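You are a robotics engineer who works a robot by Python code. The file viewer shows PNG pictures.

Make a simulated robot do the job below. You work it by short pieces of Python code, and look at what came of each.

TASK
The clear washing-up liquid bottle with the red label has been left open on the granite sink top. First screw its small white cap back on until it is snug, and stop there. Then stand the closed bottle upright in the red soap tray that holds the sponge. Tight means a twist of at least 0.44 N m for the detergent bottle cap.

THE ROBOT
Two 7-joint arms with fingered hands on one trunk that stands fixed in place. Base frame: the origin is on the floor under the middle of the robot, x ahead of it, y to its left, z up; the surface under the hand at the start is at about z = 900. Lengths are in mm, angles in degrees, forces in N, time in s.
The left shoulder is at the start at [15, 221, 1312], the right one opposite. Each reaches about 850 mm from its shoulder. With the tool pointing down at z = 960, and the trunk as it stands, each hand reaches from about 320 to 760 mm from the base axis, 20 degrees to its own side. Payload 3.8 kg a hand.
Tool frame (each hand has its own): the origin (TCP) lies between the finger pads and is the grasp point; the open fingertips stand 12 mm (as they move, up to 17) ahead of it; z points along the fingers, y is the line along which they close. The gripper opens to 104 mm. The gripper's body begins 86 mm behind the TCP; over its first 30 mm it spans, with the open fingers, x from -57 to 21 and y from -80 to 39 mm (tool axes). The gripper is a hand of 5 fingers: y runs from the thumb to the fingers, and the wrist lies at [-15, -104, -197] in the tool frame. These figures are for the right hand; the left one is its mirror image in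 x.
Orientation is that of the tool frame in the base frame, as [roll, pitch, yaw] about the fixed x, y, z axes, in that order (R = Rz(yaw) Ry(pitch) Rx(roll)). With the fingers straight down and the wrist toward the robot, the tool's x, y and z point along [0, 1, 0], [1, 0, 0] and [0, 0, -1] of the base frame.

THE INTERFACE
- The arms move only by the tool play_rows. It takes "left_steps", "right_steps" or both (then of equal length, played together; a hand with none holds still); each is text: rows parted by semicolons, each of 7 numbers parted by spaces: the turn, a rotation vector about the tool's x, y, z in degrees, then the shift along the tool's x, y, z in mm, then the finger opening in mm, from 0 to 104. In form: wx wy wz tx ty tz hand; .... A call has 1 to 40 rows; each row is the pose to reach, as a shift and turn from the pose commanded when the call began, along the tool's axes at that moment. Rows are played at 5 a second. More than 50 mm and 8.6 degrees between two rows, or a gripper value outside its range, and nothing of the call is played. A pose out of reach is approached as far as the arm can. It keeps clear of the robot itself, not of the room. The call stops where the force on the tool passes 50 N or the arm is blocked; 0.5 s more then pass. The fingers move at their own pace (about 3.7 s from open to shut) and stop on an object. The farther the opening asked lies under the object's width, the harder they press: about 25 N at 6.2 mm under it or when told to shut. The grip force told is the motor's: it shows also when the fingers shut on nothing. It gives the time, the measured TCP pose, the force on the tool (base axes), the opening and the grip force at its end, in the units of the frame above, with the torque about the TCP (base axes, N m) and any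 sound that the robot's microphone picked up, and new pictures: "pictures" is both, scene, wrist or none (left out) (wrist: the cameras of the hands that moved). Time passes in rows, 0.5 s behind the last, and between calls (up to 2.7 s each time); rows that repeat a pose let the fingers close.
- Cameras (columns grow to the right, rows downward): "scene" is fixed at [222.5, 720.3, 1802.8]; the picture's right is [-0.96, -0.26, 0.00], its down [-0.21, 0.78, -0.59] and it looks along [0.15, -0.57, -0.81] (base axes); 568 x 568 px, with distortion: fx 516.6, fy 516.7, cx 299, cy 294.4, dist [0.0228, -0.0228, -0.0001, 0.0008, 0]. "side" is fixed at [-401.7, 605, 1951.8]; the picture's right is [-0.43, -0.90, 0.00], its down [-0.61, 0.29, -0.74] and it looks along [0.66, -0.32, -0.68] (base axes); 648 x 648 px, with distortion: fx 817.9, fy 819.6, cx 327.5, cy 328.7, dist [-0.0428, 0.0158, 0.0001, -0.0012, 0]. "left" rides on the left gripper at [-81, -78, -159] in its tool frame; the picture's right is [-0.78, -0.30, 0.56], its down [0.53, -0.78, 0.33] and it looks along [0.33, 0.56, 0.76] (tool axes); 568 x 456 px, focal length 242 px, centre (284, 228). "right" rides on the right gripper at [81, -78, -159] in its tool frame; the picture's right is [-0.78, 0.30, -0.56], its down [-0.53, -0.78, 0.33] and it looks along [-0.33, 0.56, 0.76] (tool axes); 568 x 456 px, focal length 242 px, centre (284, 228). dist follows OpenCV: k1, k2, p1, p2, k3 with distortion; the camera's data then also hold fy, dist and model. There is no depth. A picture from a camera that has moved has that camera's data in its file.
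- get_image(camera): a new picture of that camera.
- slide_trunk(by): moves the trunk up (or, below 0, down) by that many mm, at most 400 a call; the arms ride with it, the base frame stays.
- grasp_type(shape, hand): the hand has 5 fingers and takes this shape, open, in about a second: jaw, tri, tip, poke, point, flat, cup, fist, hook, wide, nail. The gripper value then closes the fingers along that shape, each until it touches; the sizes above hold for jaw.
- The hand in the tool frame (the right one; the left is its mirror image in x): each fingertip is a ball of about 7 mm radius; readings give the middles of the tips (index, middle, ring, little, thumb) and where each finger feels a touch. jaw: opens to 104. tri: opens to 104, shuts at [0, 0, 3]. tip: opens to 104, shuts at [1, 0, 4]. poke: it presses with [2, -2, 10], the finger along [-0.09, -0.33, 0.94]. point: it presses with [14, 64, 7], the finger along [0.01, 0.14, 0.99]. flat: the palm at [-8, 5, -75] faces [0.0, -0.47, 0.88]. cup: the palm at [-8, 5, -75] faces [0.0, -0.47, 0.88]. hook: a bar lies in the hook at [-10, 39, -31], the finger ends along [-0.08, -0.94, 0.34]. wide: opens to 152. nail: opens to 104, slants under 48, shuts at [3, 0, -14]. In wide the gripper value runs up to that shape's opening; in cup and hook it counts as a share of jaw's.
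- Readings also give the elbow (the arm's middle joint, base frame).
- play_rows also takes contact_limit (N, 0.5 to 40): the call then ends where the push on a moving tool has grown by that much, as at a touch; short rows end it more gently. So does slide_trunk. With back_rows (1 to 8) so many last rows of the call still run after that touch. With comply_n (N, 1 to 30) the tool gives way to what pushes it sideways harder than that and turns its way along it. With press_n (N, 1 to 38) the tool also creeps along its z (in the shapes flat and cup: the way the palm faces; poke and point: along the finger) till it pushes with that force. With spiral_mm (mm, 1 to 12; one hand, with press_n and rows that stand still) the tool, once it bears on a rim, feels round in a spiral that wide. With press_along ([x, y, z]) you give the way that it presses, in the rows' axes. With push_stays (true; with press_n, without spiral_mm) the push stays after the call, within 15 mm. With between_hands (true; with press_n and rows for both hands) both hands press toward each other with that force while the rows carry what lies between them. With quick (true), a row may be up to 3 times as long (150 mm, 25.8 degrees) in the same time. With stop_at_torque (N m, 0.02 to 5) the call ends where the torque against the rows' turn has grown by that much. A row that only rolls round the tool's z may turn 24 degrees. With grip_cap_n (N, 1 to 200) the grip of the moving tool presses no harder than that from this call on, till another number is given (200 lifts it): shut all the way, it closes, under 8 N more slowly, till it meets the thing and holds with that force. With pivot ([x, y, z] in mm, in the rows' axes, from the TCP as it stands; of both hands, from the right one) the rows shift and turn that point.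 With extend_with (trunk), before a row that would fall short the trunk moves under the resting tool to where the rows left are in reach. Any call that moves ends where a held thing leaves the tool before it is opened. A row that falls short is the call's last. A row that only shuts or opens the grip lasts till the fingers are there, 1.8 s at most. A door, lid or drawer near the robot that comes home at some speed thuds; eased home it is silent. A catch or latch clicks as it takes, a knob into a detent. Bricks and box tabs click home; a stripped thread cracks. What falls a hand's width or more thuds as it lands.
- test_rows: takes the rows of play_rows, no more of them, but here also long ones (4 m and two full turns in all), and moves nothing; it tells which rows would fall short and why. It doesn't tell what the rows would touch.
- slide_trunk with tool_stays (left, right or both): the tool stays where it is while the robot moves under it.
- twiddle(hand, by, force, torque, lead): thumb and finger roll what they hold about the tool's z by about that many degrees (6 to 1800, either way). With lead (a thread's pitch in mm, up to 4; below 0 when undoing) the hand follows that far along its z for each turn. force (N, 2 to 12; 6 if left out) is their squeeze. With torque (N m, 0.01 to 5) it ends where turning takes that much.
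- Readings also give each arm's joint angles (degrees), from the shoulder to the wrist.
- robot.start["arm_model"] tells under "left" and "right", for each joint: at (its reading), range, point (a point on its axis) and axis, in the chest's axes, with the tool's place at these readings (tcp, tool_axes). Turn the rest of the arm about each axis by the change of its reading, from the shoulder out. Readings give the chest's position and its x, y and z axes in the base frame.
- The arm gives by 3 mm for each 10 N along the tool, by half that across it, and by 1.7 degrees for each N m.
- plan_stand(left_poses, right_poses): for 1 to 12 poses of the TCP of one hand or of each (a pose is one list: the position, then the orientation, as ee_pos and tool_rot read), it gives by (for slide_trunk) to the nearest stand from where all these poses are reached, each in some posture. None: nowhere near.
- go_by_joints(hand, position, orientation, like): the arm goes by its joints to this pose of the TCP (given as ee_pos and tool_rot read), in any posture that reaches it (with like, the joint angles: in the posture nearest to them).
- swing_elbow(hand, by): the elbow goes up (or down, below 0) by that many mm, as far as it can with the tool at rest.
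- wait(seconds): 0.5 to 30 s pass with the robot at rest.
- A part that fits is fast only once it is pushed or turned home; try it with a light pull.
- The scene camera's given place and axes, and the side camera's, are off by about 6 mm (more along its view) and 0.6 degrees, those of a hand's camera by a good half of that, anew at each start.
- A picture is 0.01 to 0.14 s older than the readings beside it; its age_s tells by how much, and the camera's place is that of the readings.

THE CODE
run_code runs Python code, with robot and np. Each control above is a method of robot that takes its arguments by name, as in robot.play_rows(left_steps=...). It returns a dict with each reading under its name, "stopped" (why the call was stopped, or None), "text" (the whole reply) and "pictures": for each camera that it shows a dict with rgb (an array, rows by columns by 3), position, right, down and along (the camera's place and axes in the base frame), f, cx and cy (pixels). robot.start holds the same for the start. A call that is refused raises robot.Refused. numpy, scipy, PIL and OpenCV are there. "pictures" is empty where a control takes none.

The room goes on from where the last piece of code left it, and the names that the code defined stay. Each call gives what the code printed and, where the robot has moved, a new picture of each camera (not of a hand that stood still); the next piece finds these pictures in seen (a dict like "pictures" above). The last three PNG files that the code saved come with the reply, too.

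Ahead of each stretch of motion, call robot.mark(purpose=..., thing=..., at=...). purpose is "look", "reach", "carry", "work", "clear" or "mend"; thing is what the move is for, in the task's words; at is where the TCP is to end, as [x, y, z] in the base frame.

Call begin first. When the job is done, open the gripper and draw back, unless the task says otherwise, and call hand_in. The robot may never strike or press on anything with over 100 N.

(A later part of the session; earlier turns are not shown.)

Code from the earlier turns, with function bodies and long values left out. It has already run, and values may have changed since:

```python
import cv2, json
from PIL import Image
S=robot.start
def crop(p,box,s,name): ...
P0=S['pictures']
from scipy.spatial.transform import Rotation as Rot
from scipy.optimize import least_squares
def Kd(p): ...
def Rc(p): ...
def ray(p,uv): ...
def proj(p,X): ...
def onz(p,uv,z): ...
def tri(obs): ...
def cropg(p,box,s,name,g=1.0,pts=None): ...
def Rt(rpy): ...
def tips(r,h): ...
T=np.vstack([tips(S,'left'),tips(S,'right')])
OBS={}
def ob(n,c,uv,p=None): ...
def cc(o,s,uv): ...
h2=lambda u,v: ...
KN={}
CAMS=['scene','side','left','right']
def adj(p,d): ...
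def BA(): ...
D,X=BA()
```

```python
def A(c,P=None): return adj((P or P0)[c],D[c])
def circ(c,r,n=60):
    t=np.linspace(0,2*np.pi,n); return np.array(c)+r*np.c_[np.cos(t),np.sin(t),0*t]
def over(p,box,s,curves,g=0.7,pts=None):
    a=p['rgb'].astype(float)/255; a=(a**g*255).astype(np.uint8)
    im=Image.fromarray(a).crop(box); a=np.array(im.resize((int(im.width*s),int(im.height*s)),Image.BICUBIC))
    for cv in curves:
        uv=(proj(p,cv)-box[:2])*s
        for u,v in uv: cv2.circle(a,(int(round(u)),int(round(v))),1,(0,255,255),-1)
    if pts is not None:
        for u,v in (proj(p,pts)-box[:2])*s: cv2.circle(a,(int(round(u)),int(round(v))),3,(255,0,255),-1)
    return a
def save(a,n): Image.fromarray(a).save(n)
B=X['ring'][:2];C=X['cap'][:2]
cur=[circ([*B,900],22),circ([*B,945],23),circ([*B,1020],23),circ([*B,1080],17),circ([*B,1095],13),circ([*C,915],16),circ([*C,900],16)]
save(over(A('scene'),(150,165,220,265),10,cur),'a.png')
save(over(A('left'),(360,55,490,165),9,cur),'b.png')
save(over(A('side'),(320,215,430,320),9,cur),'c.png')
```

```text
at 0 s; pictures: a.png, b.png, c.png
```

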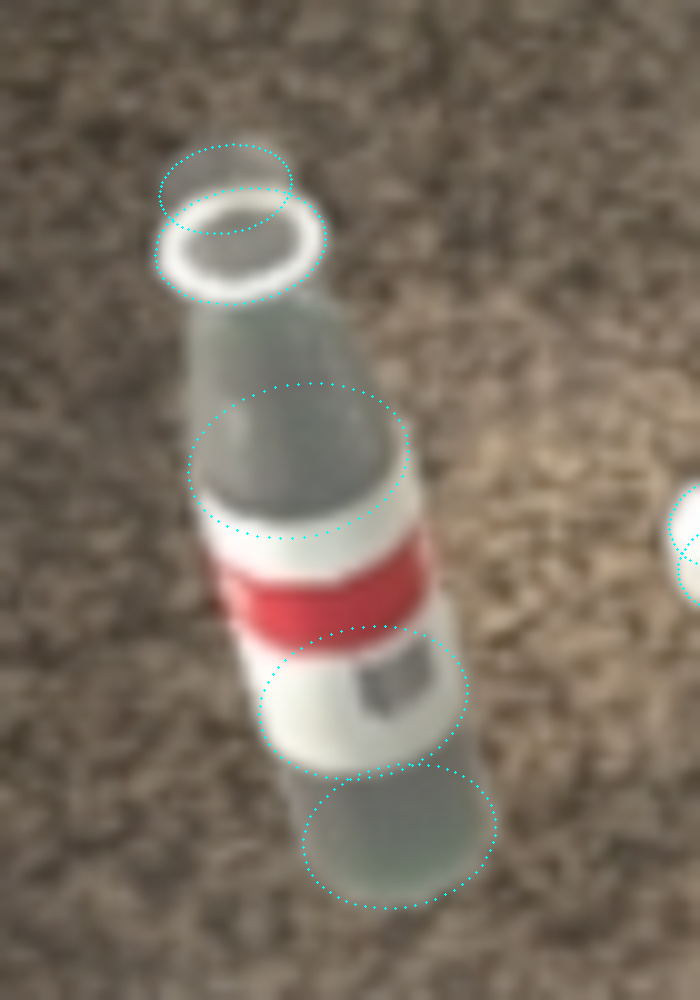

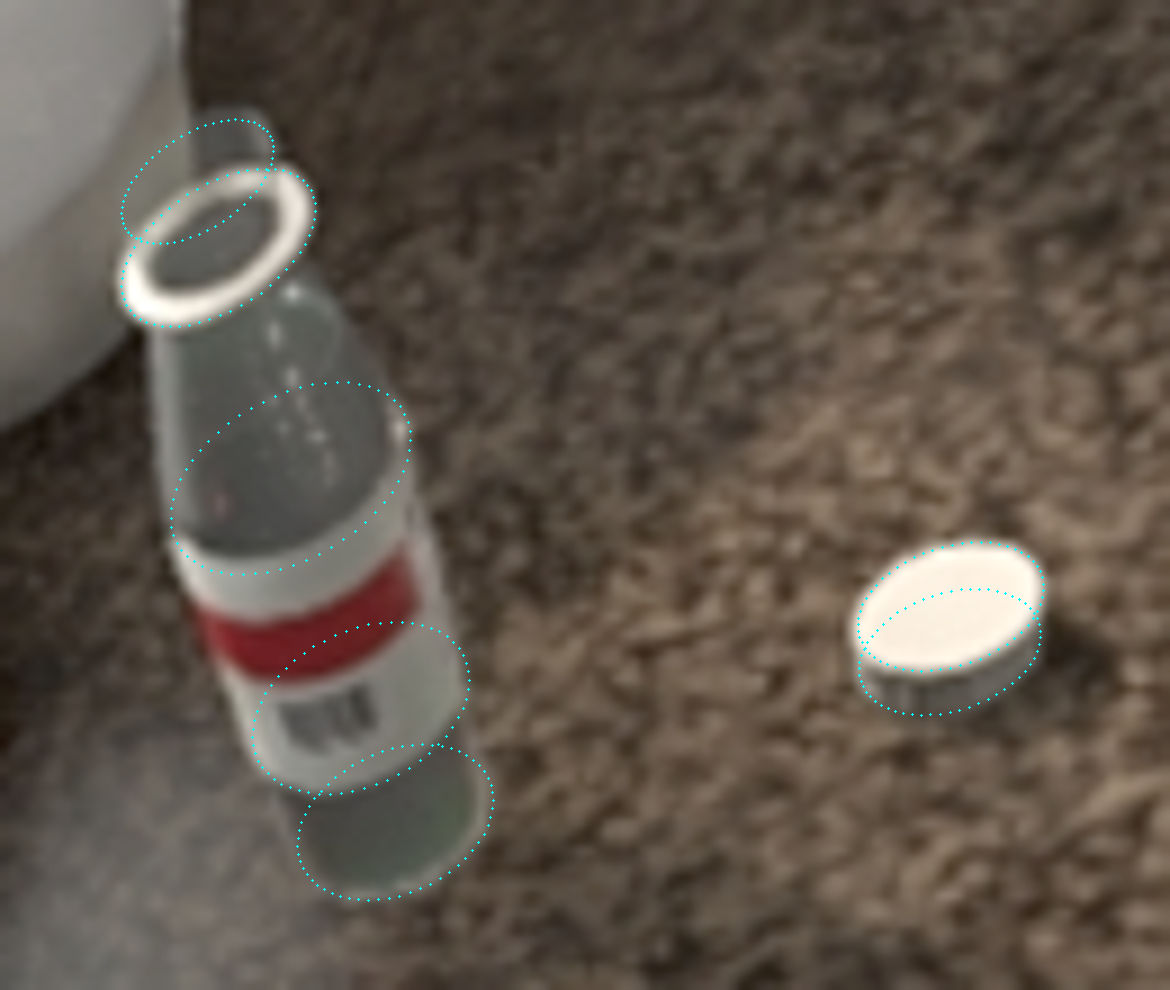

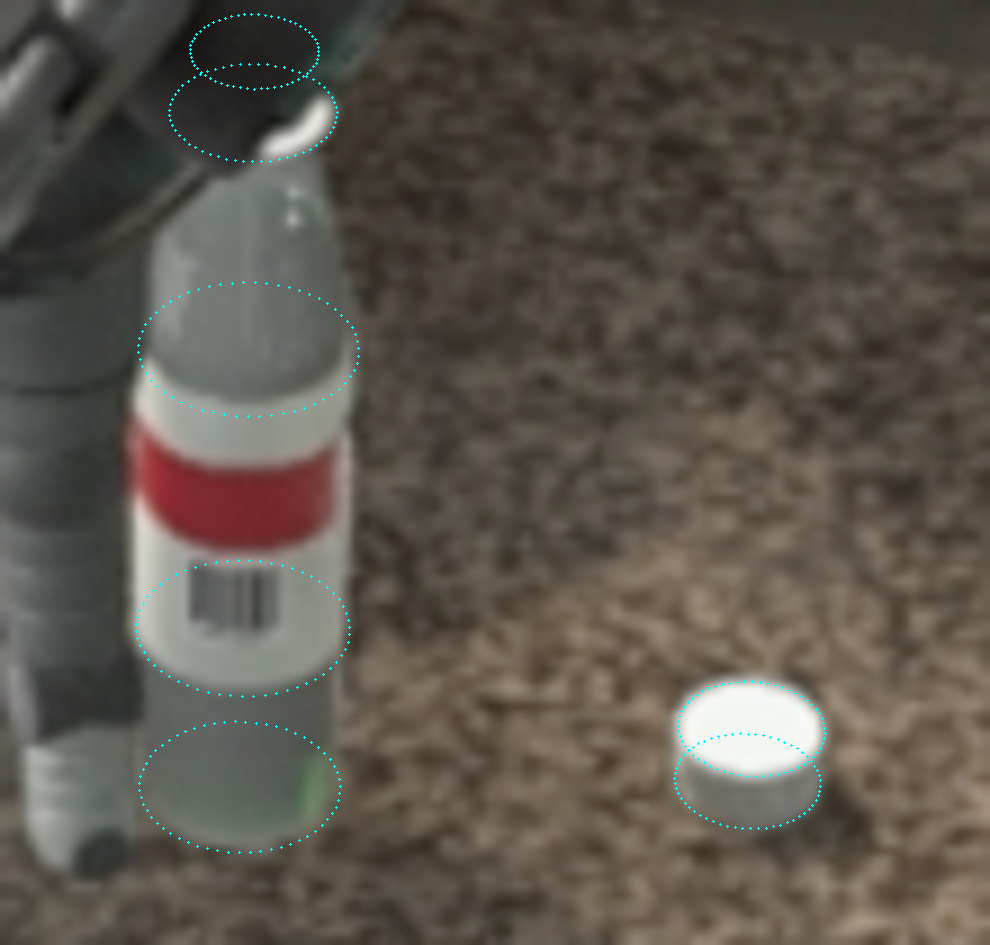

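```python
sc,lf,sd,rt=A('scene'),A('left'),A('side'),A('right')
def rrect(cx,cy,z,a,L,W,r,n=12):
    pts=[]
    for k,(sx,sy) in enumerate([(1,1),(-1,1),(-1,-1),(1,-1)]):
        for t in np.linspace(0,np.pi/2,n)+k*np.pi/2:
            pts.append([sx*(L/2-r)+r*np.cos(t),sy*(W/2-r)+r*np.sin(t)])
    pts=np.array(pts+[pts[0]]);o=[]
    for p,q in zip(pts[:-1],pts[1:]):
        m=max(1,int(np.linalg.norm(q-p)>10)*40)
        for s in np.arange(m)/m:o.append(p+(q-p)*s)
    o=np.array(o);c,s=np.cos(np.radians(a)),np.sin(np.radians(a))
    return np.c_[cx+c*o[:,0]-s*o[:,1],cy+s*o[:,0]+c*o[:,1],z+0*o[:,0]]
def dpoly(P,q):
    a=P;b=np.roll(P,-1,0);d=b-a;t=np.clip(((q-a)*d).sum(1)/((d*d).sum(1)+1e-9),0,1);return np.linalg.norm(a+d*t[:,None]-q,axis=1).min()
rim=[(sc,cc((200,425),7,q)) for q in [(180,250),(225,192),(380,145),(520,102),(575,130),(640,350),(755,750),(740,830),(560,895),(380,952),(320,910),(250,590)]]
rim+=[(lf,cc((215,335),8,q)) for q in [(430,72),(520,145),(660,300),(660,380),(555,545),(350,915),(320,932),(130,620),(130,560),(330,215)]]
rim+=[(sd,cc((85,455),7,q)) for q in [(72,550),(150,620),(380,755),(630,515),(850,265),(888,205),(300,285),(480,100)]]
s=least_squares(lambda x:[dpoly(proj(p,rrect(*x)),np.array(q)) for p,q in rim],[345,515,960,122,180,95,15])
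print(s.x,np.abs(s.fun).max());TR=s.x
u=np.array([np.cos(np.radians(TR[3])),np.sin(np.radians(TR[3]))]);v=np.array([u[1],-u[0]])
for n in ['sp1','sp2','sp3','sp4']: print(n,(X[n][:2]-TR[:2])@u,(X[n][:2]-TR[:2])@v)
for q in [(270,305),(400,262),(515,228)]:
    f=onz(sc,cc((200,425),7,q),904);print('floor edge',f,(f[:2]-TR[:2])@u,(f[:2]-TR[:2])@v)
for q in [(635,200),(800,290)]:
    f=onz(sd,cc((85,455),7,q),904);print('floor edge',f,(f[:2]-TR[:2])@u,(f[:2]-TR[:2])@v)
print('spout',tri([(sc,h2(374,636)),(lf,h2(555,480))]))
print('tap bend',tri([(sc,h2(140,680)),(sd,h2(280,545))]))
print('tap base',tri([(sc,h2(118,790)),(sd,h2(235,648))]))
for q in [(445,290),(640,530),(1090,1130)]: print('edge',onz(sc,h2(*q),900))
for q in [(230,455),(278,555),(180,595),(132,490)]: print('box',onz(sc,h2(*q),950))
save(over(sc,(200,425,330,568),7,[rrect(*TR),circ([*(TR[:2]-u*52),904],23)]),'a.png')
```

```text
[343.94 520.49 950.92 122.12 167.75  96.65  14.01] 0.8676399329193429
sp1 -25.017139635082177 34.518619626839346
sp2 -24.81731235979875 -32.920042670864746
sp3 74.95881504759244 -32.682795754040065
sp4 74.10815682278765 34.45839606257632
floor edge [408.68 477.77 904.  ] -70.59680103923387 32.11530283821208
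floor edge [381.14 459.41 904.  ] -71.50689922326755 -0.9641329485135554
floor edge [356.18 443.91 904.  ] -71.35991880344335 -30.350086675874646
floor edge [408.51 473.19 904.  ] -74.38555279927255 29.540339930276783
floor edge [368.94 447.98 904.  ] -74.70709837701133 -17.378969615166767
spout (array([ 538.75,  312.93, 1080.9 ]), [0.6, 0.6])
tap bend (array([ 683.16,  416.33, 1111.94]), [0.6, 0.6])
tap base (array([731.49, 462.88, 979.15]), [3.0, 3.0])
edge [ 741.42 -340.61  900.  ]
edge [383.05   0.07 900.  ]
edge [-96.51 491.54 900.  ]
box [845.26  54.05 950.  ]
box [730.57 170.59 950.  ]
box [803.75 243.42 950.  ]
box [924.3  129.42 950.  ]
at 0 s; pictures: a.png
```

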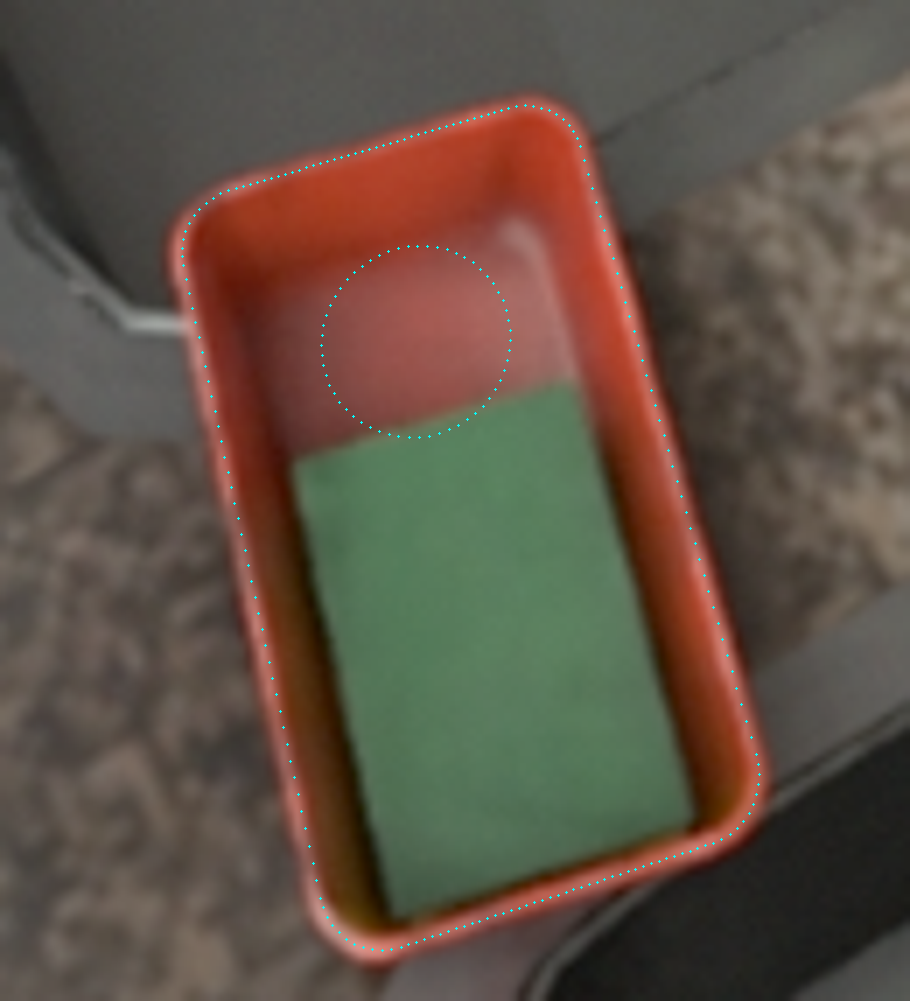

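```python
AM=S['arm_model']
def fk(h,q,r=None,full=False):
    r=r or S;m=AM[h];R=np.eye(3);t=np.zeros(3);pts=[]
    for i in range(7):
        p=np.array(m['point'][i]);a=np.array(m['axis'][i]);a=a/np.linalg.norm(a)
        pts.append(R@p+t)
        Ri=Rot.from_rotvec(a*np.radians(q[i]-m['at'][i])).as_matrix()
        t=R@(p-Ri@p)+t;R=R@Ri
    Cc=np.array(r['chest axes']).T;c=np.array(r['chest position'])
    P=Cc@(R@np.array(m['tcp'])+t)+c;RR=Cc@R@np.array(m['tool_axes']).T
    if full: return P,RR,np.array(pts)@Cc.T+c
    return P,RR
for h in('left','right'):
    P,R,pts=fk(h,S[h+'_joint angles'],full=True);print(P,Rot.from_matrix(R).as_euler('xyz',degrees=True));print(pts)
print([ (e,round(np.linalg.norm(np.subtract(*fk('right',[0,0,0,e,0,0,0],full=True)[2][[5,1]])))) for e in (2,10,20,30,40,60)])
def ik(h,P,R,q0,r=None):
    lo,hi=np.array(AM[h]['range']).T
    def f(q):
        p,Rr=fk(h,q,r);return np.r_[p-P,5*np.degrees(Rot.from_matrix(Rr@R.T).as_rotvec()),0.01*(q-q0)]
    s=least_squares(f,np.clip(q0,lo+1.1,hi-1.1),bounds=(lo+1,hi-1));return s.x,np.linalg.norm(s.fun[:6])
def Rdown(psi): # psi: azimuth of tool y
    return Rt([180,0,90+psi])
def eul(R): return [float(a) for a in Rot.from_matrix(R).as_euler('xyz',degrees=True)]
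def pose(P,R): return [float(a) for a in P]+eul(R)
for psi in range(-60,111,10):
    P=np.array([*B,1092]);q,e=ik('right',P,Rdown(psi),np.array(S['right_joint angles']))
    ps=robot.plan_stand(right_poses=[pose(P,Rdown(psi))])
    print(psi,q.round(),round(e,1),ps['text'][:160].replace('\n',' | '))
```

```text
[ 399.48  236.48 1237.25] [-179.89    0.03   90.1 ]
[[  14.34  151.92 1312.66]
 [  14.31  220.92 1312.65]
 [  21.58  302.63 1343.5 ]
 [  65.95  487.4  1424.38]
 [ 153.2   423.12 1437.08]
 [ 295.42  251.46 1434.66]
 [ 328.44  251.44 1390.75]]
[ 590.64  -50.69 1295.82] [-179.99   -0.05   90.07]
[[  14.46 -152.28 1312.59]
 [  14.49 -221.28 1312.59]
 [  96.27 -251.51 1321.95]
 [ 295.05 -296.22 1355.73]
 [ 372.87 -233.85 1399.55]
 [ 486.25  -65.94 1493.04]
 [ 519.28  -65.9  1449.13]]
[(2, 621), (10, 623), (20, 621), (30, 614), (40, 603), (60, 567)]
-60 [  88.  -22.  -90.   13. -129.   85.  -84.] 54.2 by: None
-50 [  88.  -22.  -89.   12. -130.   80.  -93.] 40.2 by: None
-40 [  87.  -22.  -79.   11. -139.   76. -103.] 27.1 by: None
-30 [  87.  -21.  -79.   11. -136.   71. -112.] 15.3 by: None
-20 [  87.  -20.  -79.   11. -133.   66. -122.] 5.2 by: None
-10 [  86.  -12.  -79.   23. -131.   65. -129.] 0.0 by: None
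0 [  85.   -7.  -77.   31. -129.   63. -137.] 0.0 by: None
10 [  84.   -4.  -75.   34. -125.   60. -149.] 0.0 by: None
20 [  83.   -3.  -72.   33. -120.   57. -163.] 0.0 by: None
30 [  91.    2.  -97.   38.  -90.   48. -171.] 9.5 by: None
40 [  93.    8. -101.   50.  -90.   44. -171.] 37.6 by: None
50 [  96.   12. -105.   59.  -90.   39. -171.] 69.1 by: None
60 [  99.   14. -111.   67.  -90.   33. -171.] 101.6 by: None
70 [ 104.   15. -120.   73.  -90.   25. -171.] 133.8 by: None
80 [ 111.   12. -132.   78.  -90.   13. -171.] 163.8 by: None
90 [  96.   -3. -146.   22. -163.  -63.  -93.] 86.5 by: None
100 [  95.   -3. -146.   20. -163.  -68.  -99.] 98.6 by: None
110 [  95.   -4. -146.   18. -163.  -73. -106.] 113.2 by: None
at 4 s; pictures: scene, side
```

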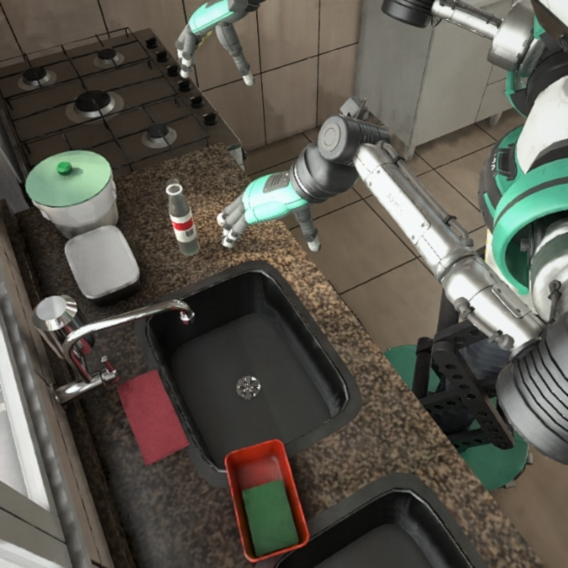

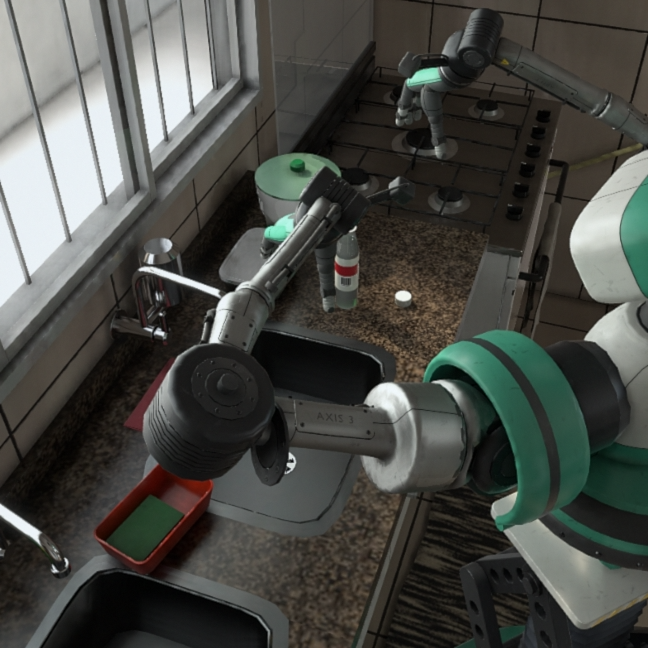

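```python
CMD={h:(np.array(S[h+'_ee_pos']),Rt(S[h+'_tool_rot'])) for h in('left','right')}
def rowtxt(h,poses,base=None):
    P0_,R0=base or CMD[h];o=[]
    for P,R,g in poses:
        w=np.degrees(Rot.from_matrix(R0.T@R).as_rotvec());t=R0.T@(np.array(P)-P0_)
        o.append(' '.join('%.2f'%a for a in [*w,*t,g]))
    return '; '.join(o)
r=robot.test_rows(right_steps=rowtxt('right',[([*C,960],Rdown(5),60),([*C,912],Rdown(5),60),([*C,1120],Rdown(5),60),([*B,1120],Rdown(15),60),([*B,1092],Rdown(15),60),([*B,1092],Rdown(0),60),([*B,1092],Rdown(-10),60)]))
print(r['text'])
print(robot.plan_stand(right_poses=[pose([*C,912],Rdown(5))])['text'])
print(ik('right',np.array([*C,912]),Rdown(5),np.array(S['right_joint angles'])))
def ortho(p,z,x0=200,x1=1000,y0=-300,y1=700,s=1.0):
    xs=np.arange(x1,x0,-1/s);ys=np.arange(y1,y0,-1/s);YY,XX=np.meshgrid(ys,xs)
    uv=proj(p,np.c_[XX.ravel(),YY.ravel(),np.full(XX.size,z)]).reshape(*XX.shape,2).astype(np.float32)-0.5
    a=cv2.remap(((p['rgb']/255.)**0.7*255).astype(np.uint8),uv[...,0],uv[...,1],cv2.INTER_CUBIC)
    for x in range(int(np.ceil(x0/100)*100),x1,100):
        cv2.line(a,(0,int((x1-x)*s)),(a.shape[1],int((x1-x)*s)),(255,255,0),1);cv2.putText(a,str(x),(2,int((x1-x)*s)-3),0,0.5,(255,255,0))
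    for y in range(int(np.ceil(y0/100)*100),y1,100):
        cv2.line(a,(int((y1-y)*s),0),(int((y1-y)*s),a.shape[0]),(255,255,0),1);cv2.putText(a,str(y),(int((y1-y)*s)+2,14),0,0.5,(255,255,0))
    return a
save(ortho(lf,900),'a.png')
```

```text
every row is in reach
right fingertips at the last pose, as now bent (base frame): [[743.0, 26.0, 1088.0], [741.0, 9.0, 1087.0], [738.0, -8.0, 1091.0], [733.0, -22.0, 1110.0], [626.0, 40.0, 1089.0]]
by: -200.0
(array([  65.65,   17.59,  -82.56,   57.64, -138.11,   48.98, -130.92]), np.float64(0.001688883765586681))
at 7 s; pictures: scene, side, a.png
```

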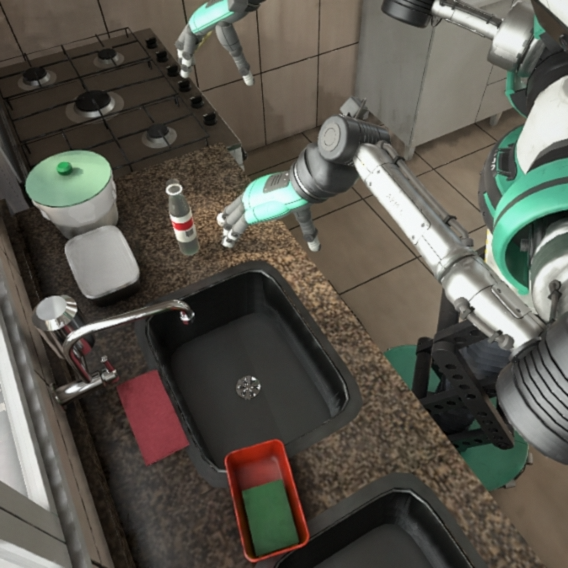

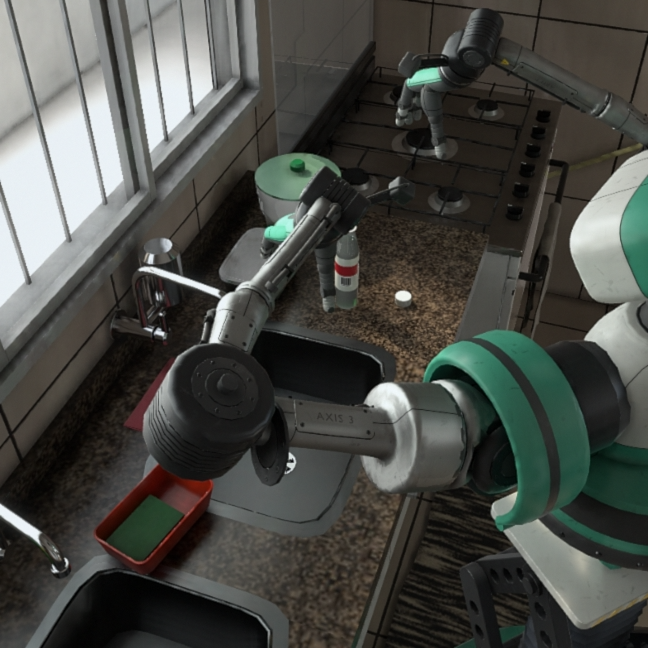

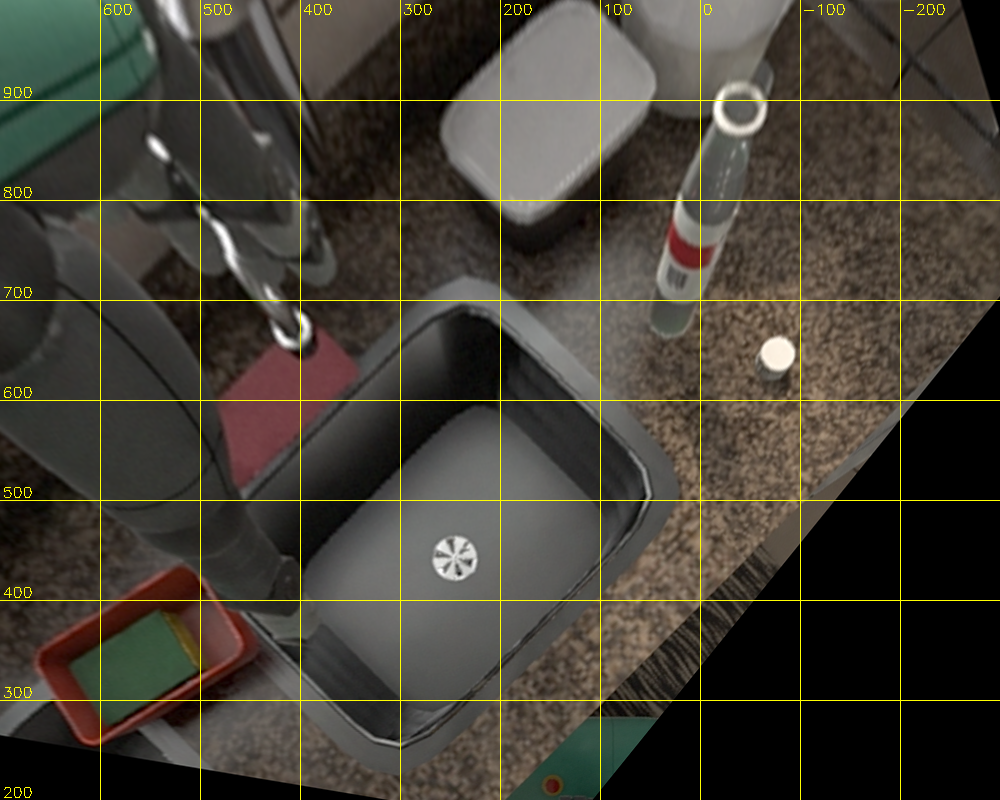

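```python
from scipy.spatial.transform import Slerp
from scipy.interpolate import CubicSpline, PchipInterpolator
def Rside(phi,tilt=5):
    p,t=np.radians([phi,tilt]);z=np.array([np.cos(p)*np.cos(t),np.sin(p)*np.cos(t),-np.sin(t)]);y=np.array([-np.sin(p),np.cos(p),0]);return np.c_[np.cross(y,z),y,z]
def ease(n,a=0.25):
    t=np.linspace(0,1,401);v=np.minimum(1,np.minimum(t/a,(1-t)/a));s=np.cumsum(v);s/=s[-1];return np.interp(np.arange(1,n+1)/n,t,s)
def bez(ctrl,s):
    c=np.array(ctrl,float)
    while len(c)>1:c=c[:-1]*(1-s)+c[1:]*s
    return c[0]
def path(ctrl,R0,R1,g0,g1,n):
    sl=Slerp([0,1],Rot.from_matrix([R0,R1]))
    return [(bez(ctrl,s),sl(min(1,s)).as_matrix(),g0+(g1-g0)*s) for s in ease(n)]
def segd(a,b,c,d):
    s=np.linspace(0,1,25)[:,None];P=a+(b-a)*s;Q=c+(d-c)*s;return np.linalg.norm(P[:,None]-Q[None],axis=2).min()
TAP=[(np.array([539,313,1072.]),np.array([552,322,1115.])),(np.array([552,322,1115.]),np.array([683,416,1115.]))]
def tapd(P,R,el=None):
    w=P+R@[15,-104,-197];cam=P+R@[-81,-78,-159];kn=P+R@[15,60,-70]
    segs=[(w,kn),(w,cam),(kn,P)]+([(w,el)] if el is not None else [])
    return min(segd(a,b,c,d) for a,b in segs for c,d in TAP)
RL=Rside(-55);G=np.array([*B,1007.]);pre=G-RL[:,2]*70
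pl=path([CMD['left'][0],[480,170,1150],pre-RL[:,2]*80+[0,0,10],pre],CMD['left'][1],RL,104,84,20)
q=np.array(S['left_joint angles'])
for P,R,g in pl:
    q,e=ik('left',P,R,q);pts=fk('left',q,full=True)[2];print(P.round(),q.round(),round(e,1),'wrist',pts[5].round(),'elb',pts[3].round(),round(tapd(P,R,pts[3])))
W=np.array([535.,-25.]);TT=TR[:2]-u*51.5
r=robot.test_rows(left_steps=rowtxt('left',pl+[(G,RL,84),([*W,1010],Rside(-62),84),([420,200,1085],Rside(-35),84),([*TT,1085],Rside(0),84),([*TT,1010],Rside(0),84),([TT[0]-70,TT[1],1030],Rside(0),84)]));print(r['text'])
r=robot.test_rows(right_steps=rowtxt('right',[([*C,960],Rdown(12),60),([*C,914],Rdown(12),60),([*C,1120],Rdown(12),60),([*W,1120],Rdown(20),60)]+[([*W,1098],Rdown(a),60) for a in [20,30,40,20,0,-20,-40,-60,-80,-90,-100,-110,-120]]));print(r['text'])
```

```text
[ 403.  236. 1235.] [-13. 111.  33. 132.  87. -66.  57.] 0.0 wrist [ 297.  252. 1432.] elb [  67.  488. 1424.] 209
[ 408.  232. 1230.] [-14. 111.  33. 132.  86. -64.  59.] 0.0 wrist [ 300.  253. 1425.] elb [  69.  488. 1422.] 204
[ 416.  226. 1221.] [-16. 111.  32. 132.  84. -61.  62.] 0.0 wrist [ 305.  254. 1413.] elb [  73.  488. 1420.] 196
[ 428.  217. 1208.] [-19. 111.  32. 131.  80. -56.  67.] 0.0 wrist [ 312.  256. 1395.] elb [  79.  488. 1417.] 184
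[ 444.  207. 1191.] [-24. 112.  31. 130.  75. -50.  73.] 0.0 wrist [ 322.  258. 1371.] elb [  88.  487. 1413.] 168
[ 462.  197. 1172.] [-30. 112.  32. 129.  68. -43.  82.] 0.0 wrist [ 333.  261. 1343.] elb [ 100.  485. 1408.] 150
[ 480.  187. 1153.] [-37. 113.  34. 127.  59. -37.  92.] 0.0 wrist [ 344.  263. 1313.] elb [ 114.  483. 1400.] 132
[ 499.  178. 1134.] [-47. 114.  38. 124.  48. -32. 104.] 0.0 wrist [ 355.  264. 1283.] elb [ 130.  480. 1387.] 115
[ 517.  170. 1116.] [-57. 115.  44. 121.  36. -29. 116.] 0.0 wrist [ 366.  264. 1251.] elb [ 145.  478. 1368.] 102
[ 536.  161. 1098.] [-65. 117.  46. 117.  20. -26. 135.] 0.0 wrist [ 378.  263. 1220.] elb [ 162.  471. 1356.] 94
[ 553.  153. 1082.] [-65. 124.  39. 112.  -4. -25. 167.] 0.0 wrist [ 389.  260. 1188.] elb [ 188.  452. 1365.] 89
[ 571.  144. 1066.] [-65. 127.  39. 110.  -3. -25. 171.] 28.6 wrist [ 398.  252. 1189.] elb [ 198.  442. 1370.] 86
[ 587.  135. 1052.] [-65. 129.  40. 108.   3. -25. 171.] 60.4 wrist [ 408.  245. 1195.] elb [ 206.  435. 1374.] 85
[ 602.  126. 1040.] [-65. 132.  41. 106.   8. -25. 171.] 91.0 wrist [ 420.  239. 1202.] elb [ 213.  427. 1377.] 87
[ 616.  116. 1029.] [-65. 134.  42. 104.  14. -24. 171.] 120.0 wrist [ 432.  233. 1209.] elb [ 221.  418. 1381.] 97
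[ 627.  106. 1022.] [-65. 136.  42. 101.  19. -22. 171.] 144.6 wrist [ 444.  227. 1216.] elb [ 227.  410. 1384.] 110
[ 635.   98. 1017.] [-65. 138.  43.  99.  23. -21. 171.] 162.7 wrist [ 454.  223. 1221.] elb [ 233.  402. 1387.] 123
[ 640.   92. 1015.] [-65. 139.  43.  97.  26. -20. 171.] 175.0 wrist [ 461.  219. 1224.] elb [ 237.  396. 1388.] 133
[ 643.   88. 1013.] [-65. 140.  43.  96.  28. -19. 171.] 182.1 wrist [ 465.  217. 1226.] elb [ 240.  393. 1390.] 140
[ 644.   87. 1013.] [-65. 140.  43.  96.  29. -19. 171.] 184.4 wrist [ 467.  216. 1227.] elb [ 240.  391. 1390.] 142
left hand would fall short: row 12, 13, 14, 15, 16, 17, 18, 19, 20, 21, 22, 23, 24, 25, 26 (row 12: joint 1, 7 at its end (1 is at the shoulder); short by 17.0 mm and 4.0 degrees; another posture of the arm reaches the last pose; with extend_with the robot looks for a place from which the rows are in reach)
left fingertips at the last pose, as now bent (base frame): [[304.0, 534.0, 1036.0], [303.0, 535.0, 1019.0], [298.0, 536.0, 1003.0], [277.0, 533.0, 989.0], [302.0, 417.0, 1030.0]]
right hand would fall short: row 17 (row 17: joint 2, 6 at its end (1 is at the shoulder); short by 2.0 mm and 6.0 degrees; no clear posture reaches the last pose from here; it does with the tool turned by [26.0, -15.0, 0.0] degrees about the base axes; with extend_with the robot looks for a place from which the rows are in reach)
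right fingertips at the last pose, as now bent (base frame): [[511.0, -78.0, 1094.0], [496.0, -70.0, 1093.0], [482.0, -62.0, 1097.0], [470.0, -53.0, 1116.0], [565.0, 26.0, 1095.0]]
at 9 s; pictures: scene, side
```

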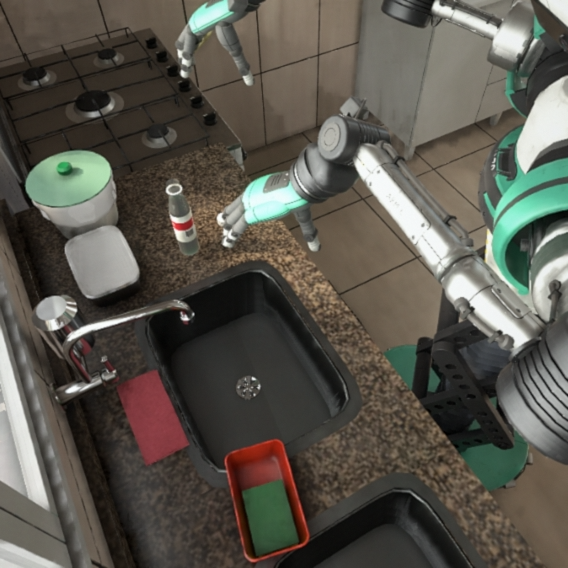

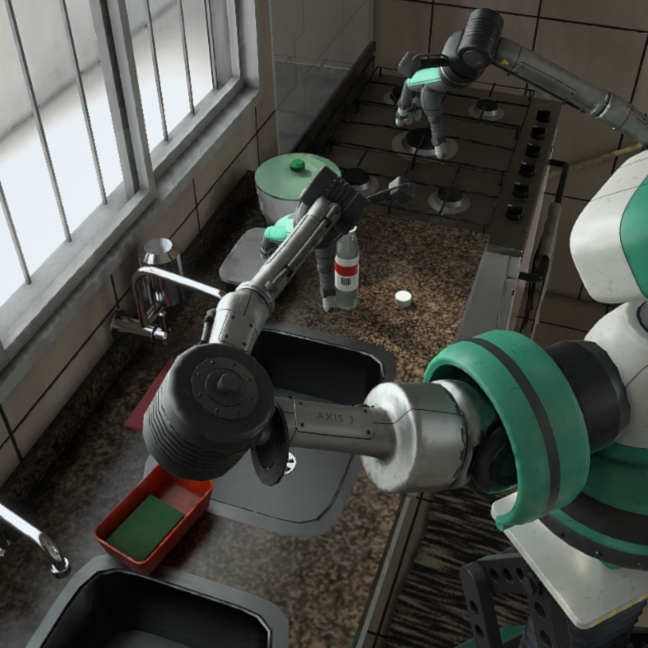

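```python
rng=np.random.default_rng(0);qL=np.array(S['left_joint angles']);lo,hi=np.array(AM['left']['range']).T
sols=[]
for i in range(40):
    q,e=ik('left',pre,RL,rng.uniform(lo,hi))
    if e<0.5: sols.append(q)
sols.sort(key=lambda q:np.abs(q-qL).max())
for q in sols: print(q.round(),fk('left',q,full=True)[2][3].round(),np.abs(q-qL).max().round())
```

```text
[ 29.  27. -45.  76. 111.  13.  16.] [ 159.  336. 1084.] 84.0
[ 38.  33. -60.  76. 113.  21.  27.] [ 180.  359. 1114.] 93.0
[ 21.  17. -27.  76. 145.   3. -34.] [ 136.  294. 1055.] 94.0
[ 19.  13. -22.  76.  28.  -3.  77.] [ 130.  278. 1049.] 98.0
[ 18.  11. -19.  76.  49.  -4.  54.] [ 127.  269. 1046.] 100.0
[ 42.  35. -68.  76. 114.  24.  30.] [ 190.  365. 1127.] 101.0
[ 20.  16. -26.  76. 159.   3. -50.] [ 134.  290. 1054.] 107.0
[ 20.  16. -25.  76. 163.   3. -54.] [ 134.  289. 1053.] 111.0
[ 57.  37. -92.  76. 121.  35.  41.] [ 223.  374. 1174.] 125.0
[ 18. -18.  17.  76.  63. -29.   1.] [ 122.  138. 1053.] 129.0
[ 19. -22.  22.  76.  61. -32.  -3.] [ 126.  122. 1060.] 133.0
[ 22.  18. -29.  76. -49.  -4. 162.] [ 138.  300. 1058.] 137.0
[ 22.  20. -31.  76. -56.  -5. 171.] [ 140.  305. 1061.] 144.0
[  77.   32. -123.   76.  132.   47.   55.] [ 264.  354. 1235.] 156.0
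[  82.   29. -131.   76.  135.   50.   59.] [ 274.  343. 1250.] 164.0
[  66.   36. -106.   76.  -55.  -40. -133.] [ 241.  370. 1200.] 190.0
[  61.   37.  -97.   76.  -58.  -37. -137.] [ 230.  373. 1184.] 194.0
[  57.   37.  -90.   76.  -60.  -34. -139.] [ 221.  374. 1171.] 196.0
[  17.    8.  -15.   76. -117.    7. -145.] [ 123.  253. 1042.] 204.0
[  18.    9.  -16.   76. -119.    6. -141.] [ 124.  258. 1043.] 207.0
[  16.   -9.    5.   76. -113.   21. -171.] [ 117.  178. 1041.] 228.0
[  16.   -9.    5.   76. -113.   21. -171.] [ 117.  178. 1041.] 228.0
[  19.   14.  -23.   76. -158.    3.  -96.] [ 130.  280. 1050.] 245.0
[  19.   14.  -23.   76. -163.    3.  -90.] [ 131.  281. 1050.] 250.0
[  19.   14.  -23.   76. -163.    3.  -90.] [ 131.  281. 1050.] 250.0
[  19.   14.  -23.   76. -163.    3.  -90.] [ 131.  281. 1050.] 250.0
[  19.   14.  -23.   76. -163.    3.  -90.] [ 131.  281. 1050.] 250.0
at 9 s; pictures: none, as the robot has not moved
```

```python
qg,e=ik('left',pre,RL,np.array([38,33,-60,76,113,21,27.]))
pl=[]
for s in ease(22):
    q=qL+(qg-qL)*s;P,R,pts=fk('left',q,full=True);pl.append((P,R,104-20*s))
    print(P.round(),'wrist',pts[5].round(),'elb',pts[3].round(),round(tapd(P,R,pts[3])))
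q=qg
rest=[(G,RL,84),([*W,1010],Rside(-62),84),([430,130,1050],Rside(-45),84),([390,300,1075],Rside(-25),84),([*TT,1075],Rside(-5),84),([*TT,1010],Rside(-5),84),([TT[0]-70,TT[1],1030],Rside(-5),84)]
for P,R,g in rest:
    P=np.array(P);q,e=ik('left',P,R,q);pts=fk('left',q,full=True)[2];print(P.round(),q.round(),round(e,1),'wrist',pts[5].round(),'elb',pts[3].round(),round(tapd(P,R,pts[3])))
r=robot.test_rows(left_steps=rowtxt('left',pl+rest));print(r['text'])
```

```text
[ 401.  237. 1237.] wrist [ 297.  255. 1434.] elb [  65.  488. 1422.] 211
[ 406.  240. 1237.] wrist [ 301.  265. 1433.] elb [  62.  491. 1416.] 206
[ 414.  244. 1236.] wrist [ 307.  281. 1429.] elb [  58.  496. 1406.] 198
[ 426.  251. 1235.] wrist [ 316.  304. 1422.] elb [  54.  501. 1391.] 187
[ 441.  259. 1233.] wrist [ 325.  331. 1410.] elb [  49.  506. 1371.] 173
[ 459.  268. 1229.] wrist [ 335.  361. 1390.] elb [  45.  511. 1347.] 156
[ 478.  277. 1222.] wrist [ 345.  387. 1365.] elb [  44.  513. 1322.] 137
[ 496.  285. 1213.] wrist [ 354.  406. 1335.] elb [  45.  512. 1296.] 118
[ 515.  290. 1201.] wrist [ 363.  420. 1302.] elb [  48.  510. 1271.] 98
[ 533.  292. 1185.] wrist [ 373.  425. 1267.] elb [  54.  504. 1247.] 78
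[ 551.  290. 1168.] wrist [ 383.  424. 1231.] elb [  62.  496. 1224.] 59
[ 568.  282. 1148.] wrist [ 394.  415. 1195.] elb [  72.  486. 1202.] 42
[ 584.  270. 1127.] wrist [ 404.  398. 1160.] elb [  84.  474. 1182.] 18
[ 599.  252. 1105.] wrist [ 414.  376. 1128.] elb [  98.  460. 1164.] 6
[ 613.  229. 1083.] wrist [ 424.  347. 1098.] elb [ 113.  444. 1149.] 15
[ 624.  200. 1063.] wrist [ 432.  314. 1073.] elb [ 128.  426. 1136.] 13
[ 633.  169. 1045.] wrist [ 438.  278. 1051.] elb [ 144.  407. 1126.] 51
[ 638.  140. 1032.] wrist [ 442.  247. 1036.] elb [ 157.  390. 1120.] 84
[ 642.  117. 1023.] wrist [ 444.  222. 1026.] elb [ 168.  376. 1117.] 110
[ 643.  101. 1017.] wrist [ 445.  204. 1020.] elb [ 175.  367. 1115.] 128
[ 644.   90. 1014.] wrist [ 445.  193. 1016.] elb [ 179.  361. 1114.] 138
[ 644.   87. 1013.] wrist [ 445.  189. 1015.] elb [ 180.  359. 1114.] 142
[ 684.   30. 1007.] [ 44.  19. -62.  60. 106.  20.  31.] 0.0 wrist [ 485.  132. 1009.] elb [ 218.  293. 1114.] 188
[ 535.  -25. 1010.] [ 33.  33. -70.  94. 122.  33.  12.] 0.0 wrist [ 350.  101. 1012.] elb [ 162.  357. 1099.] 250
[ 430  130 1050] [ 19.  63. -69. 127. 123.  58.  14.] 0.0 wrist [ 216.  196. 1052.] elb [  74.  469. 1168.] 151
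[ 390  300 1075] [ 16.  88. -72. 136. 126.  76.  31.] 0.0 wrist [ 167.  289. 1077.] elb [  33.  512. 1279.] 150
[ 371.  477. 1075.] [ 17. 101. -75. 128. 138.  79.  48.] 0.0 wrist [ 165.  390. 1077.] elb [  13.  513. 1342.] 234
[ 371.  477. 1010.] [ 15.  90. -77. 117. 133.  81.  50.] 0.0 wrist [ 165.  390. 1012.] elb [  28.  513. 1285.] 243
[ 301.  477. 1030.] [ 10.  98. -84. 126. 128.  89.  56.] 0.0 wrist [  95.  390. 1032.] elb [  15.  514. 1327.] 292
left hand would fall short: row 12, 13, 14, 15, 16, 17, 18, 19, 20, 21, 22, 23, 24, 25, 26 (row 12: joint 1, 5 at its end (1 is at the shoulder); short by 25.0 mm and 5.0 degrees; another posture of the arm reaches the last pose; with extend_with the robot looks for a place from which the rows are in reach)
left fingertips at the last pose, as now bent (base frame): [[309.0, 534.0, 1036.0], [308.0, 535.0, 1019.0], [303.0, 536.0, 1003.0], [282.0, 535.0, 989.0], [297.0, 417.0, 1030.0]]
at 12 s; pictures: scene, side
```

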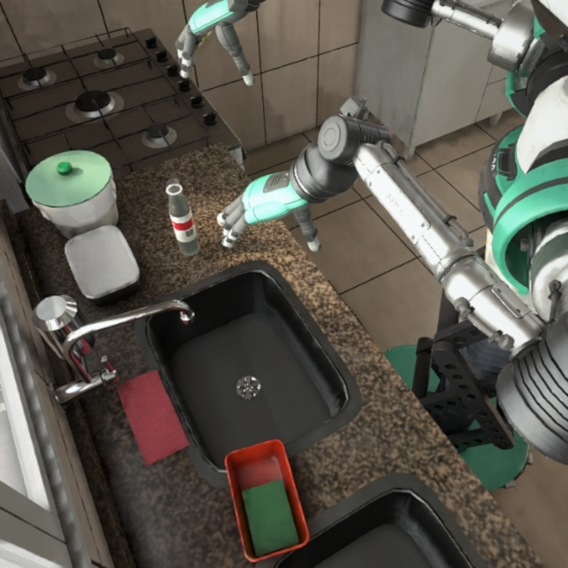

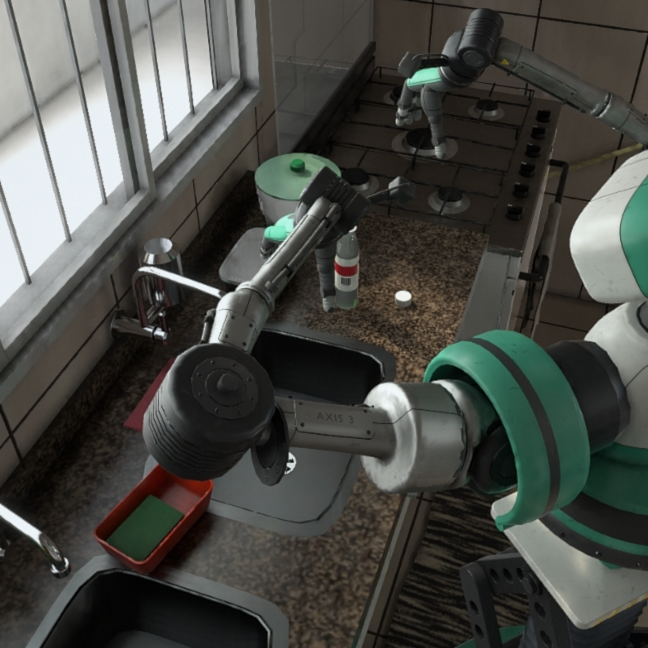

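```python
res=[]
for Pm in ([500,110,1070],[520,80,1080],[540,70,1080],[560,70,1070],[580,60,1060],[520,120,1110],[540,90,1120]):
  for phi,tilt in ((-55,12),(-65,12),(-75,12)):
    for q0 in ([25,55,-55,115,115,30,20],[20,35,-40,115,125,25,0]):
        q,e=ik('left',np.array(Pm,float),Rside(phi,tilt),np.array(q0,float))
        d=[];Ps=[]
        for s in np.linspace(0,1,16):
            P,R,pts=fk('left',qL+(q-qL)*s,full=True);d.append(tapd(P,R,pts[3]));Ps.append(P)
        L=np.linalg.norm(np.diff(Ps+[pre],axis=0),axis=1).sum()
        print(Pm,phi,q.round(),'clear',round(min(d)),'len',round(L),'max',np.max(Ps,0).round())
```

```text
[500, 110, 1070] -55 [ 30.  61. -64. 121. 144.  38.  -2.] clear 104 len 430 max [ 503.  236. 1237.]
[500, 110, 1070] -55 [ 17.  56. -49. 121. 147.  34. -12.] clear 101 len 436 max [ 503.  236. 1237.]
[500, 110, 1070] -65 [ 34.  64. -65. 117. 138.  24.   6.] clear 101 len 405 max [ 500.  236. 1237.]
[500, 110, 1070] -65 [ 22.  61. -51. 117. 145.  20.  -6.] clear 101 len 411 max [ 500.  236. 1237.]
[500, 110, 1070] -75 [ 29.  63. -56. 111. 118.   7.  24.] clear 80 len 401 max [ 500.  238. 1237.]
[500, 110, 1070] -75 [ 23.  61. -49. 111. 134.   4.   5.] clear 90 len 397 max [ 500.  236. 1237.]
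[520, 80, 1080] -55 [ 36.  55. -66. 118. 150.  41.  -8.] clear 117 len 443 max [ 523.  236. 1237.]
[520, 80, 1080] -55 [ 24.  50. -52. 118. 153.  37. -19.] clear 113 len 449 max [ 524.  236. 1237.]
[520, 80, 1080] -65 [ 42.  59. -70. 114. 147.  26.  -1.] clear 114 len 418 max [ 520.  236. 1237.]
[520, 80, 1080] -65 [ 31.  56. -58. 114. 153.  23. -13.] clear 112 len 425 max [ 520.  236. 1237.]
[520, 80, 1080] -75 [ 44.  60. -71. 109. 133.  11.  14.] clear 97 len 407 max [ 520.  238. 1237.]
[520, 80, 1080] -75 [ 38.  59. -63. 109. 144.   9.  -1.] clear 102 len 407 max [ 520.  236. 1237.]
[540, 70, 1080] -55 [ 39.  51. -67. 113. 151.  40.  -9.] clear 112 len 443 max [ 543.  236. 1237.]
[540, 70, 1080] -55 [ 27.  47. -54. 114. 154.  36. -20.] clear 108 len 449 max [ 543.  236. 1237.]
[540, 70, 1080] -65 [ 45.  55. -73. 110. 148.  26.  -2.] clear 109 len 419 max [ 540.  236. 1237.]
[540, 70, 1080] -65 [ 35.  53. -60. 110. 155.  23. -14.] clear 106 len 425 max [ 540.  236. 1237.]
[540, 70, 1080] -75 [ 49.  57. -74. 104. 134.  11.  14.] clear 90 len 411 max [ 540.  239. 1237.]
[540, 70, 1080] -75 [ 43.  55. -66. 104. 146.   9.  -1.] clear 96 len 410 max [ 540.  237. 1237.]
[560, 70, 1070] -55 [ 40.  49. -68. 108. 151.  38.  -8.] clear 98 len 432 max [ 562.  236. 1237.]
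[560, 70, 1070] -55 [ 29.  45. -55. 108. 154.  34. -19.] clear 92 len 439 max [ 562.  236. 1237.]
[560, 70, 1070] -65 [ 47.  52. -73. 104. 146.  24.   1.] clear 92 len 411 max [ 560.  236. 1237.]
[560, 70, 1070] -65 [ 37.  50. -62. 104. 153.  21. -12.] clear 90 len 417 max [ 560.  236. 1237.]
[560, 70, 1070] -75 [ 47.  53. -71.  99. 128.   8.  18.] clear 69 len 417 max [ 560.  245. 1237.]
[560, 70, 1070] -75 [ 43.  52. -66.  99. 141.   6.   2.] clear 75 len 410 max [ 560.  241. 1237.]
[580, 60, 1060] -55 [ 42.  45. -69. 102. 150.  36.  -7.] clear 84 len 435 max [ 581.  236. 1237.]
[580, 60, 1060] -55 [ 32.  41. -56. 102. 153.  32. -19.] clear 81 len 442 max [ 582.  236. 1237.]
[580, 60, 1060] -65 [ 48.  48. -74.  99. 145.  22.   2.] clear 76 len 420 max [ 580.  237. 1237.]
[580, 60, 1060] -65 [ 39.  46. -63.  99. 152.  19. -11.] clear 77 len 423 max [ 580.  236. 1237.]
[580, 60, 1060] -75 [ 47.  48. -70.  93. 124.   6.  20.] clear 51 len 438 max [ 580.  254. 1237.]
[580, 60, 1060] -75 [ 44.  47. -65.  93. 138.   4.   4.] clear 57 len 427 max [ 580.  247. 1237.]
[520, 120, 1110] -55 [ 38.  64. -64. 122. 154.  37.  -6.] clear 105 len 439 max [ 520.  236. 1237.]
[520, 120, 1110] -55 [ 25.  60. -50. 122. 158.  35. -17.] clear 102 len 451 max [ 520.  236. 1237.]
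[520, 120, 1110] -65 [ 44.  67. -69. 117. 150.  22.   1.] clear 104 len 403 max [ 520.  236. 1237.]
[520, 120, 1110] -65 [ 33.  65. -56. 117. 157.  20. -10.] clear 103 len 415 max [ 520.  236. 1237.]
[520, 120, 1110] -75 [ 44.  67. -66. 111. 129.   6.  21.] clear 91 len 381 max [ 520.  238. 1237.]
[520, 120, 1110] -75 [ 39.  66. -60. 111. 143.   5.   5.] clear 95 len 383 max [ 520.  236. 1237.]
[540, 90, 1120] -55 [ 43.  57. -67. 119. 160.  40. -12.] clear 126 len 458 max [ 540.  236. 1251.]
[540, 90, 1120] -55 [ 31.  53. -53. 119. 163.  38. -23.] clear 122 len 470 max [ 541.  236. 1256.]
[540, 90, 1120] -65 [ 51.  61. -74. 115. 157.  25.  -5.] clear 123 len 424 max [ 540.  236. 1237.]
[540, 90, 1120] -65 [ 42.  59. -63. 115. 163.  24. -15.] clear 121 len 434 max [ 540.  236. 1237.]
[540, 90, 1120] -75 [ 58.  62. -79. 109. 142.  10.  12.] clear 111 len 398 max [ 540.  238. 1237.]
[540, 90, 1120] -75 [ 51.  62. -72. 109. 153.   9.  -2.] clear 112 len 403 max [ 540.  236. 1237.]
at 12 s; pictures: none, as the robot has not moved
```

```python
def show(r,hs=('left','right')):
    print('t',r['time'],'stopped',r['stopped'])
    for h in hs:
        if h+'_ee_pos' in r:
            print(h,r[h+'_ee_pos'],r[h+'_tool_rot'],'F',r[h+'_force'],'T',r[h+'_wrist_torque'],'w',r[h+'_gripper_width'],'g',r[h+'_grip_force'])
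            print('   q',r.get(h+'_joint angles'),'tips',r.get(h+'_fingertips'),{k:v for k,v in r.items() if k.startswith(h) and 'touch' in k})
Pm=np.array([510.,90,1090]);Rm=Rside(-62,14)
q,e=ik('left',Pm,Rm,np.array([30,56,-60,118,140,28,0.]))
d=[tapd(*fk('left',qL+(q-qL)*s)) for s in np.linspace(0,1,25)];print(q,e,min(d))
assert min(d)>110
robot.mark(purpose='reach',thing='washing-up liquid bottle',at=[float(a) for a in G])
r=robot.go_by_joints(hand='left',position=Pm.tolist(),orientation=eul(Rm),like=[float(a) for a in q])
print(r['text'])
CMD['left']=(Pm,Rm)
```

```text
[ 37.38  61.04 -65.25 119.41 155.01  30.72 -10.55] 0.0017479401129207601 122.13040224099983
time: 15.3
left_ee_pos: [509.8, 90.5, 1089.4]
left_tool_rot: [-179.5, 76.2, 118.4]
left_force: [-0.9, 0.1, -0.3]
left_wrist_torque: [-0.02, 0.04, -0.02]
left_gripper_width: 103.6
left_grip_force: 0.1
left_shape: jaw
left_fingertips: [[-5.7, 57.9, 2.8], [11.0, 58.6, 4.2], [28.3, 60.6, 0.0], [43.8, 56.8, -18.6], [0.4, -58.6, 1.8]]
left_joint angles: [36.9, 60.9, -64.7, 119.4, 155.1, 30.6, -10.7]
left_elbow: [120.3, 464.6, 1188.3]
right_ee_pos: [590.9, -50.9, 1295.8]
right_tool_rot: [-179.9, 0.1, 90.1]
right_force: [-0.1, -0.4, -1.2]
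right_wrist_torque: [0.03, 0.02, 0.02]
right_gripper_width: 103.6
right_grip_force: 0.1
right_shape: jaw
right_fingertips: [[6.5, 57.3, 3.3], [-11.3, 59.0, 3.9], [-28.3, 59.2, 0.5], [-42.6, 56.5, -19.2], [0.2, -59.0, 2.1]]
right_joint angles: [97.4, 20.2, -68.4, 75.0, -119.9, 91.5, -131.2]
right_elbow: [294.5, -297.1, 1357.1]
trunk travel left (down, up): [-383.0, 74.0]
chest position: [-25.3, -0.2, 1313.4]
chest axes: [[0.9999, 0.0, -0.0157], [0.0, 1.0, 0.0], [0.0157, 0.0, 0.9999]]
at 15 s; pictures: scene, left, side
```

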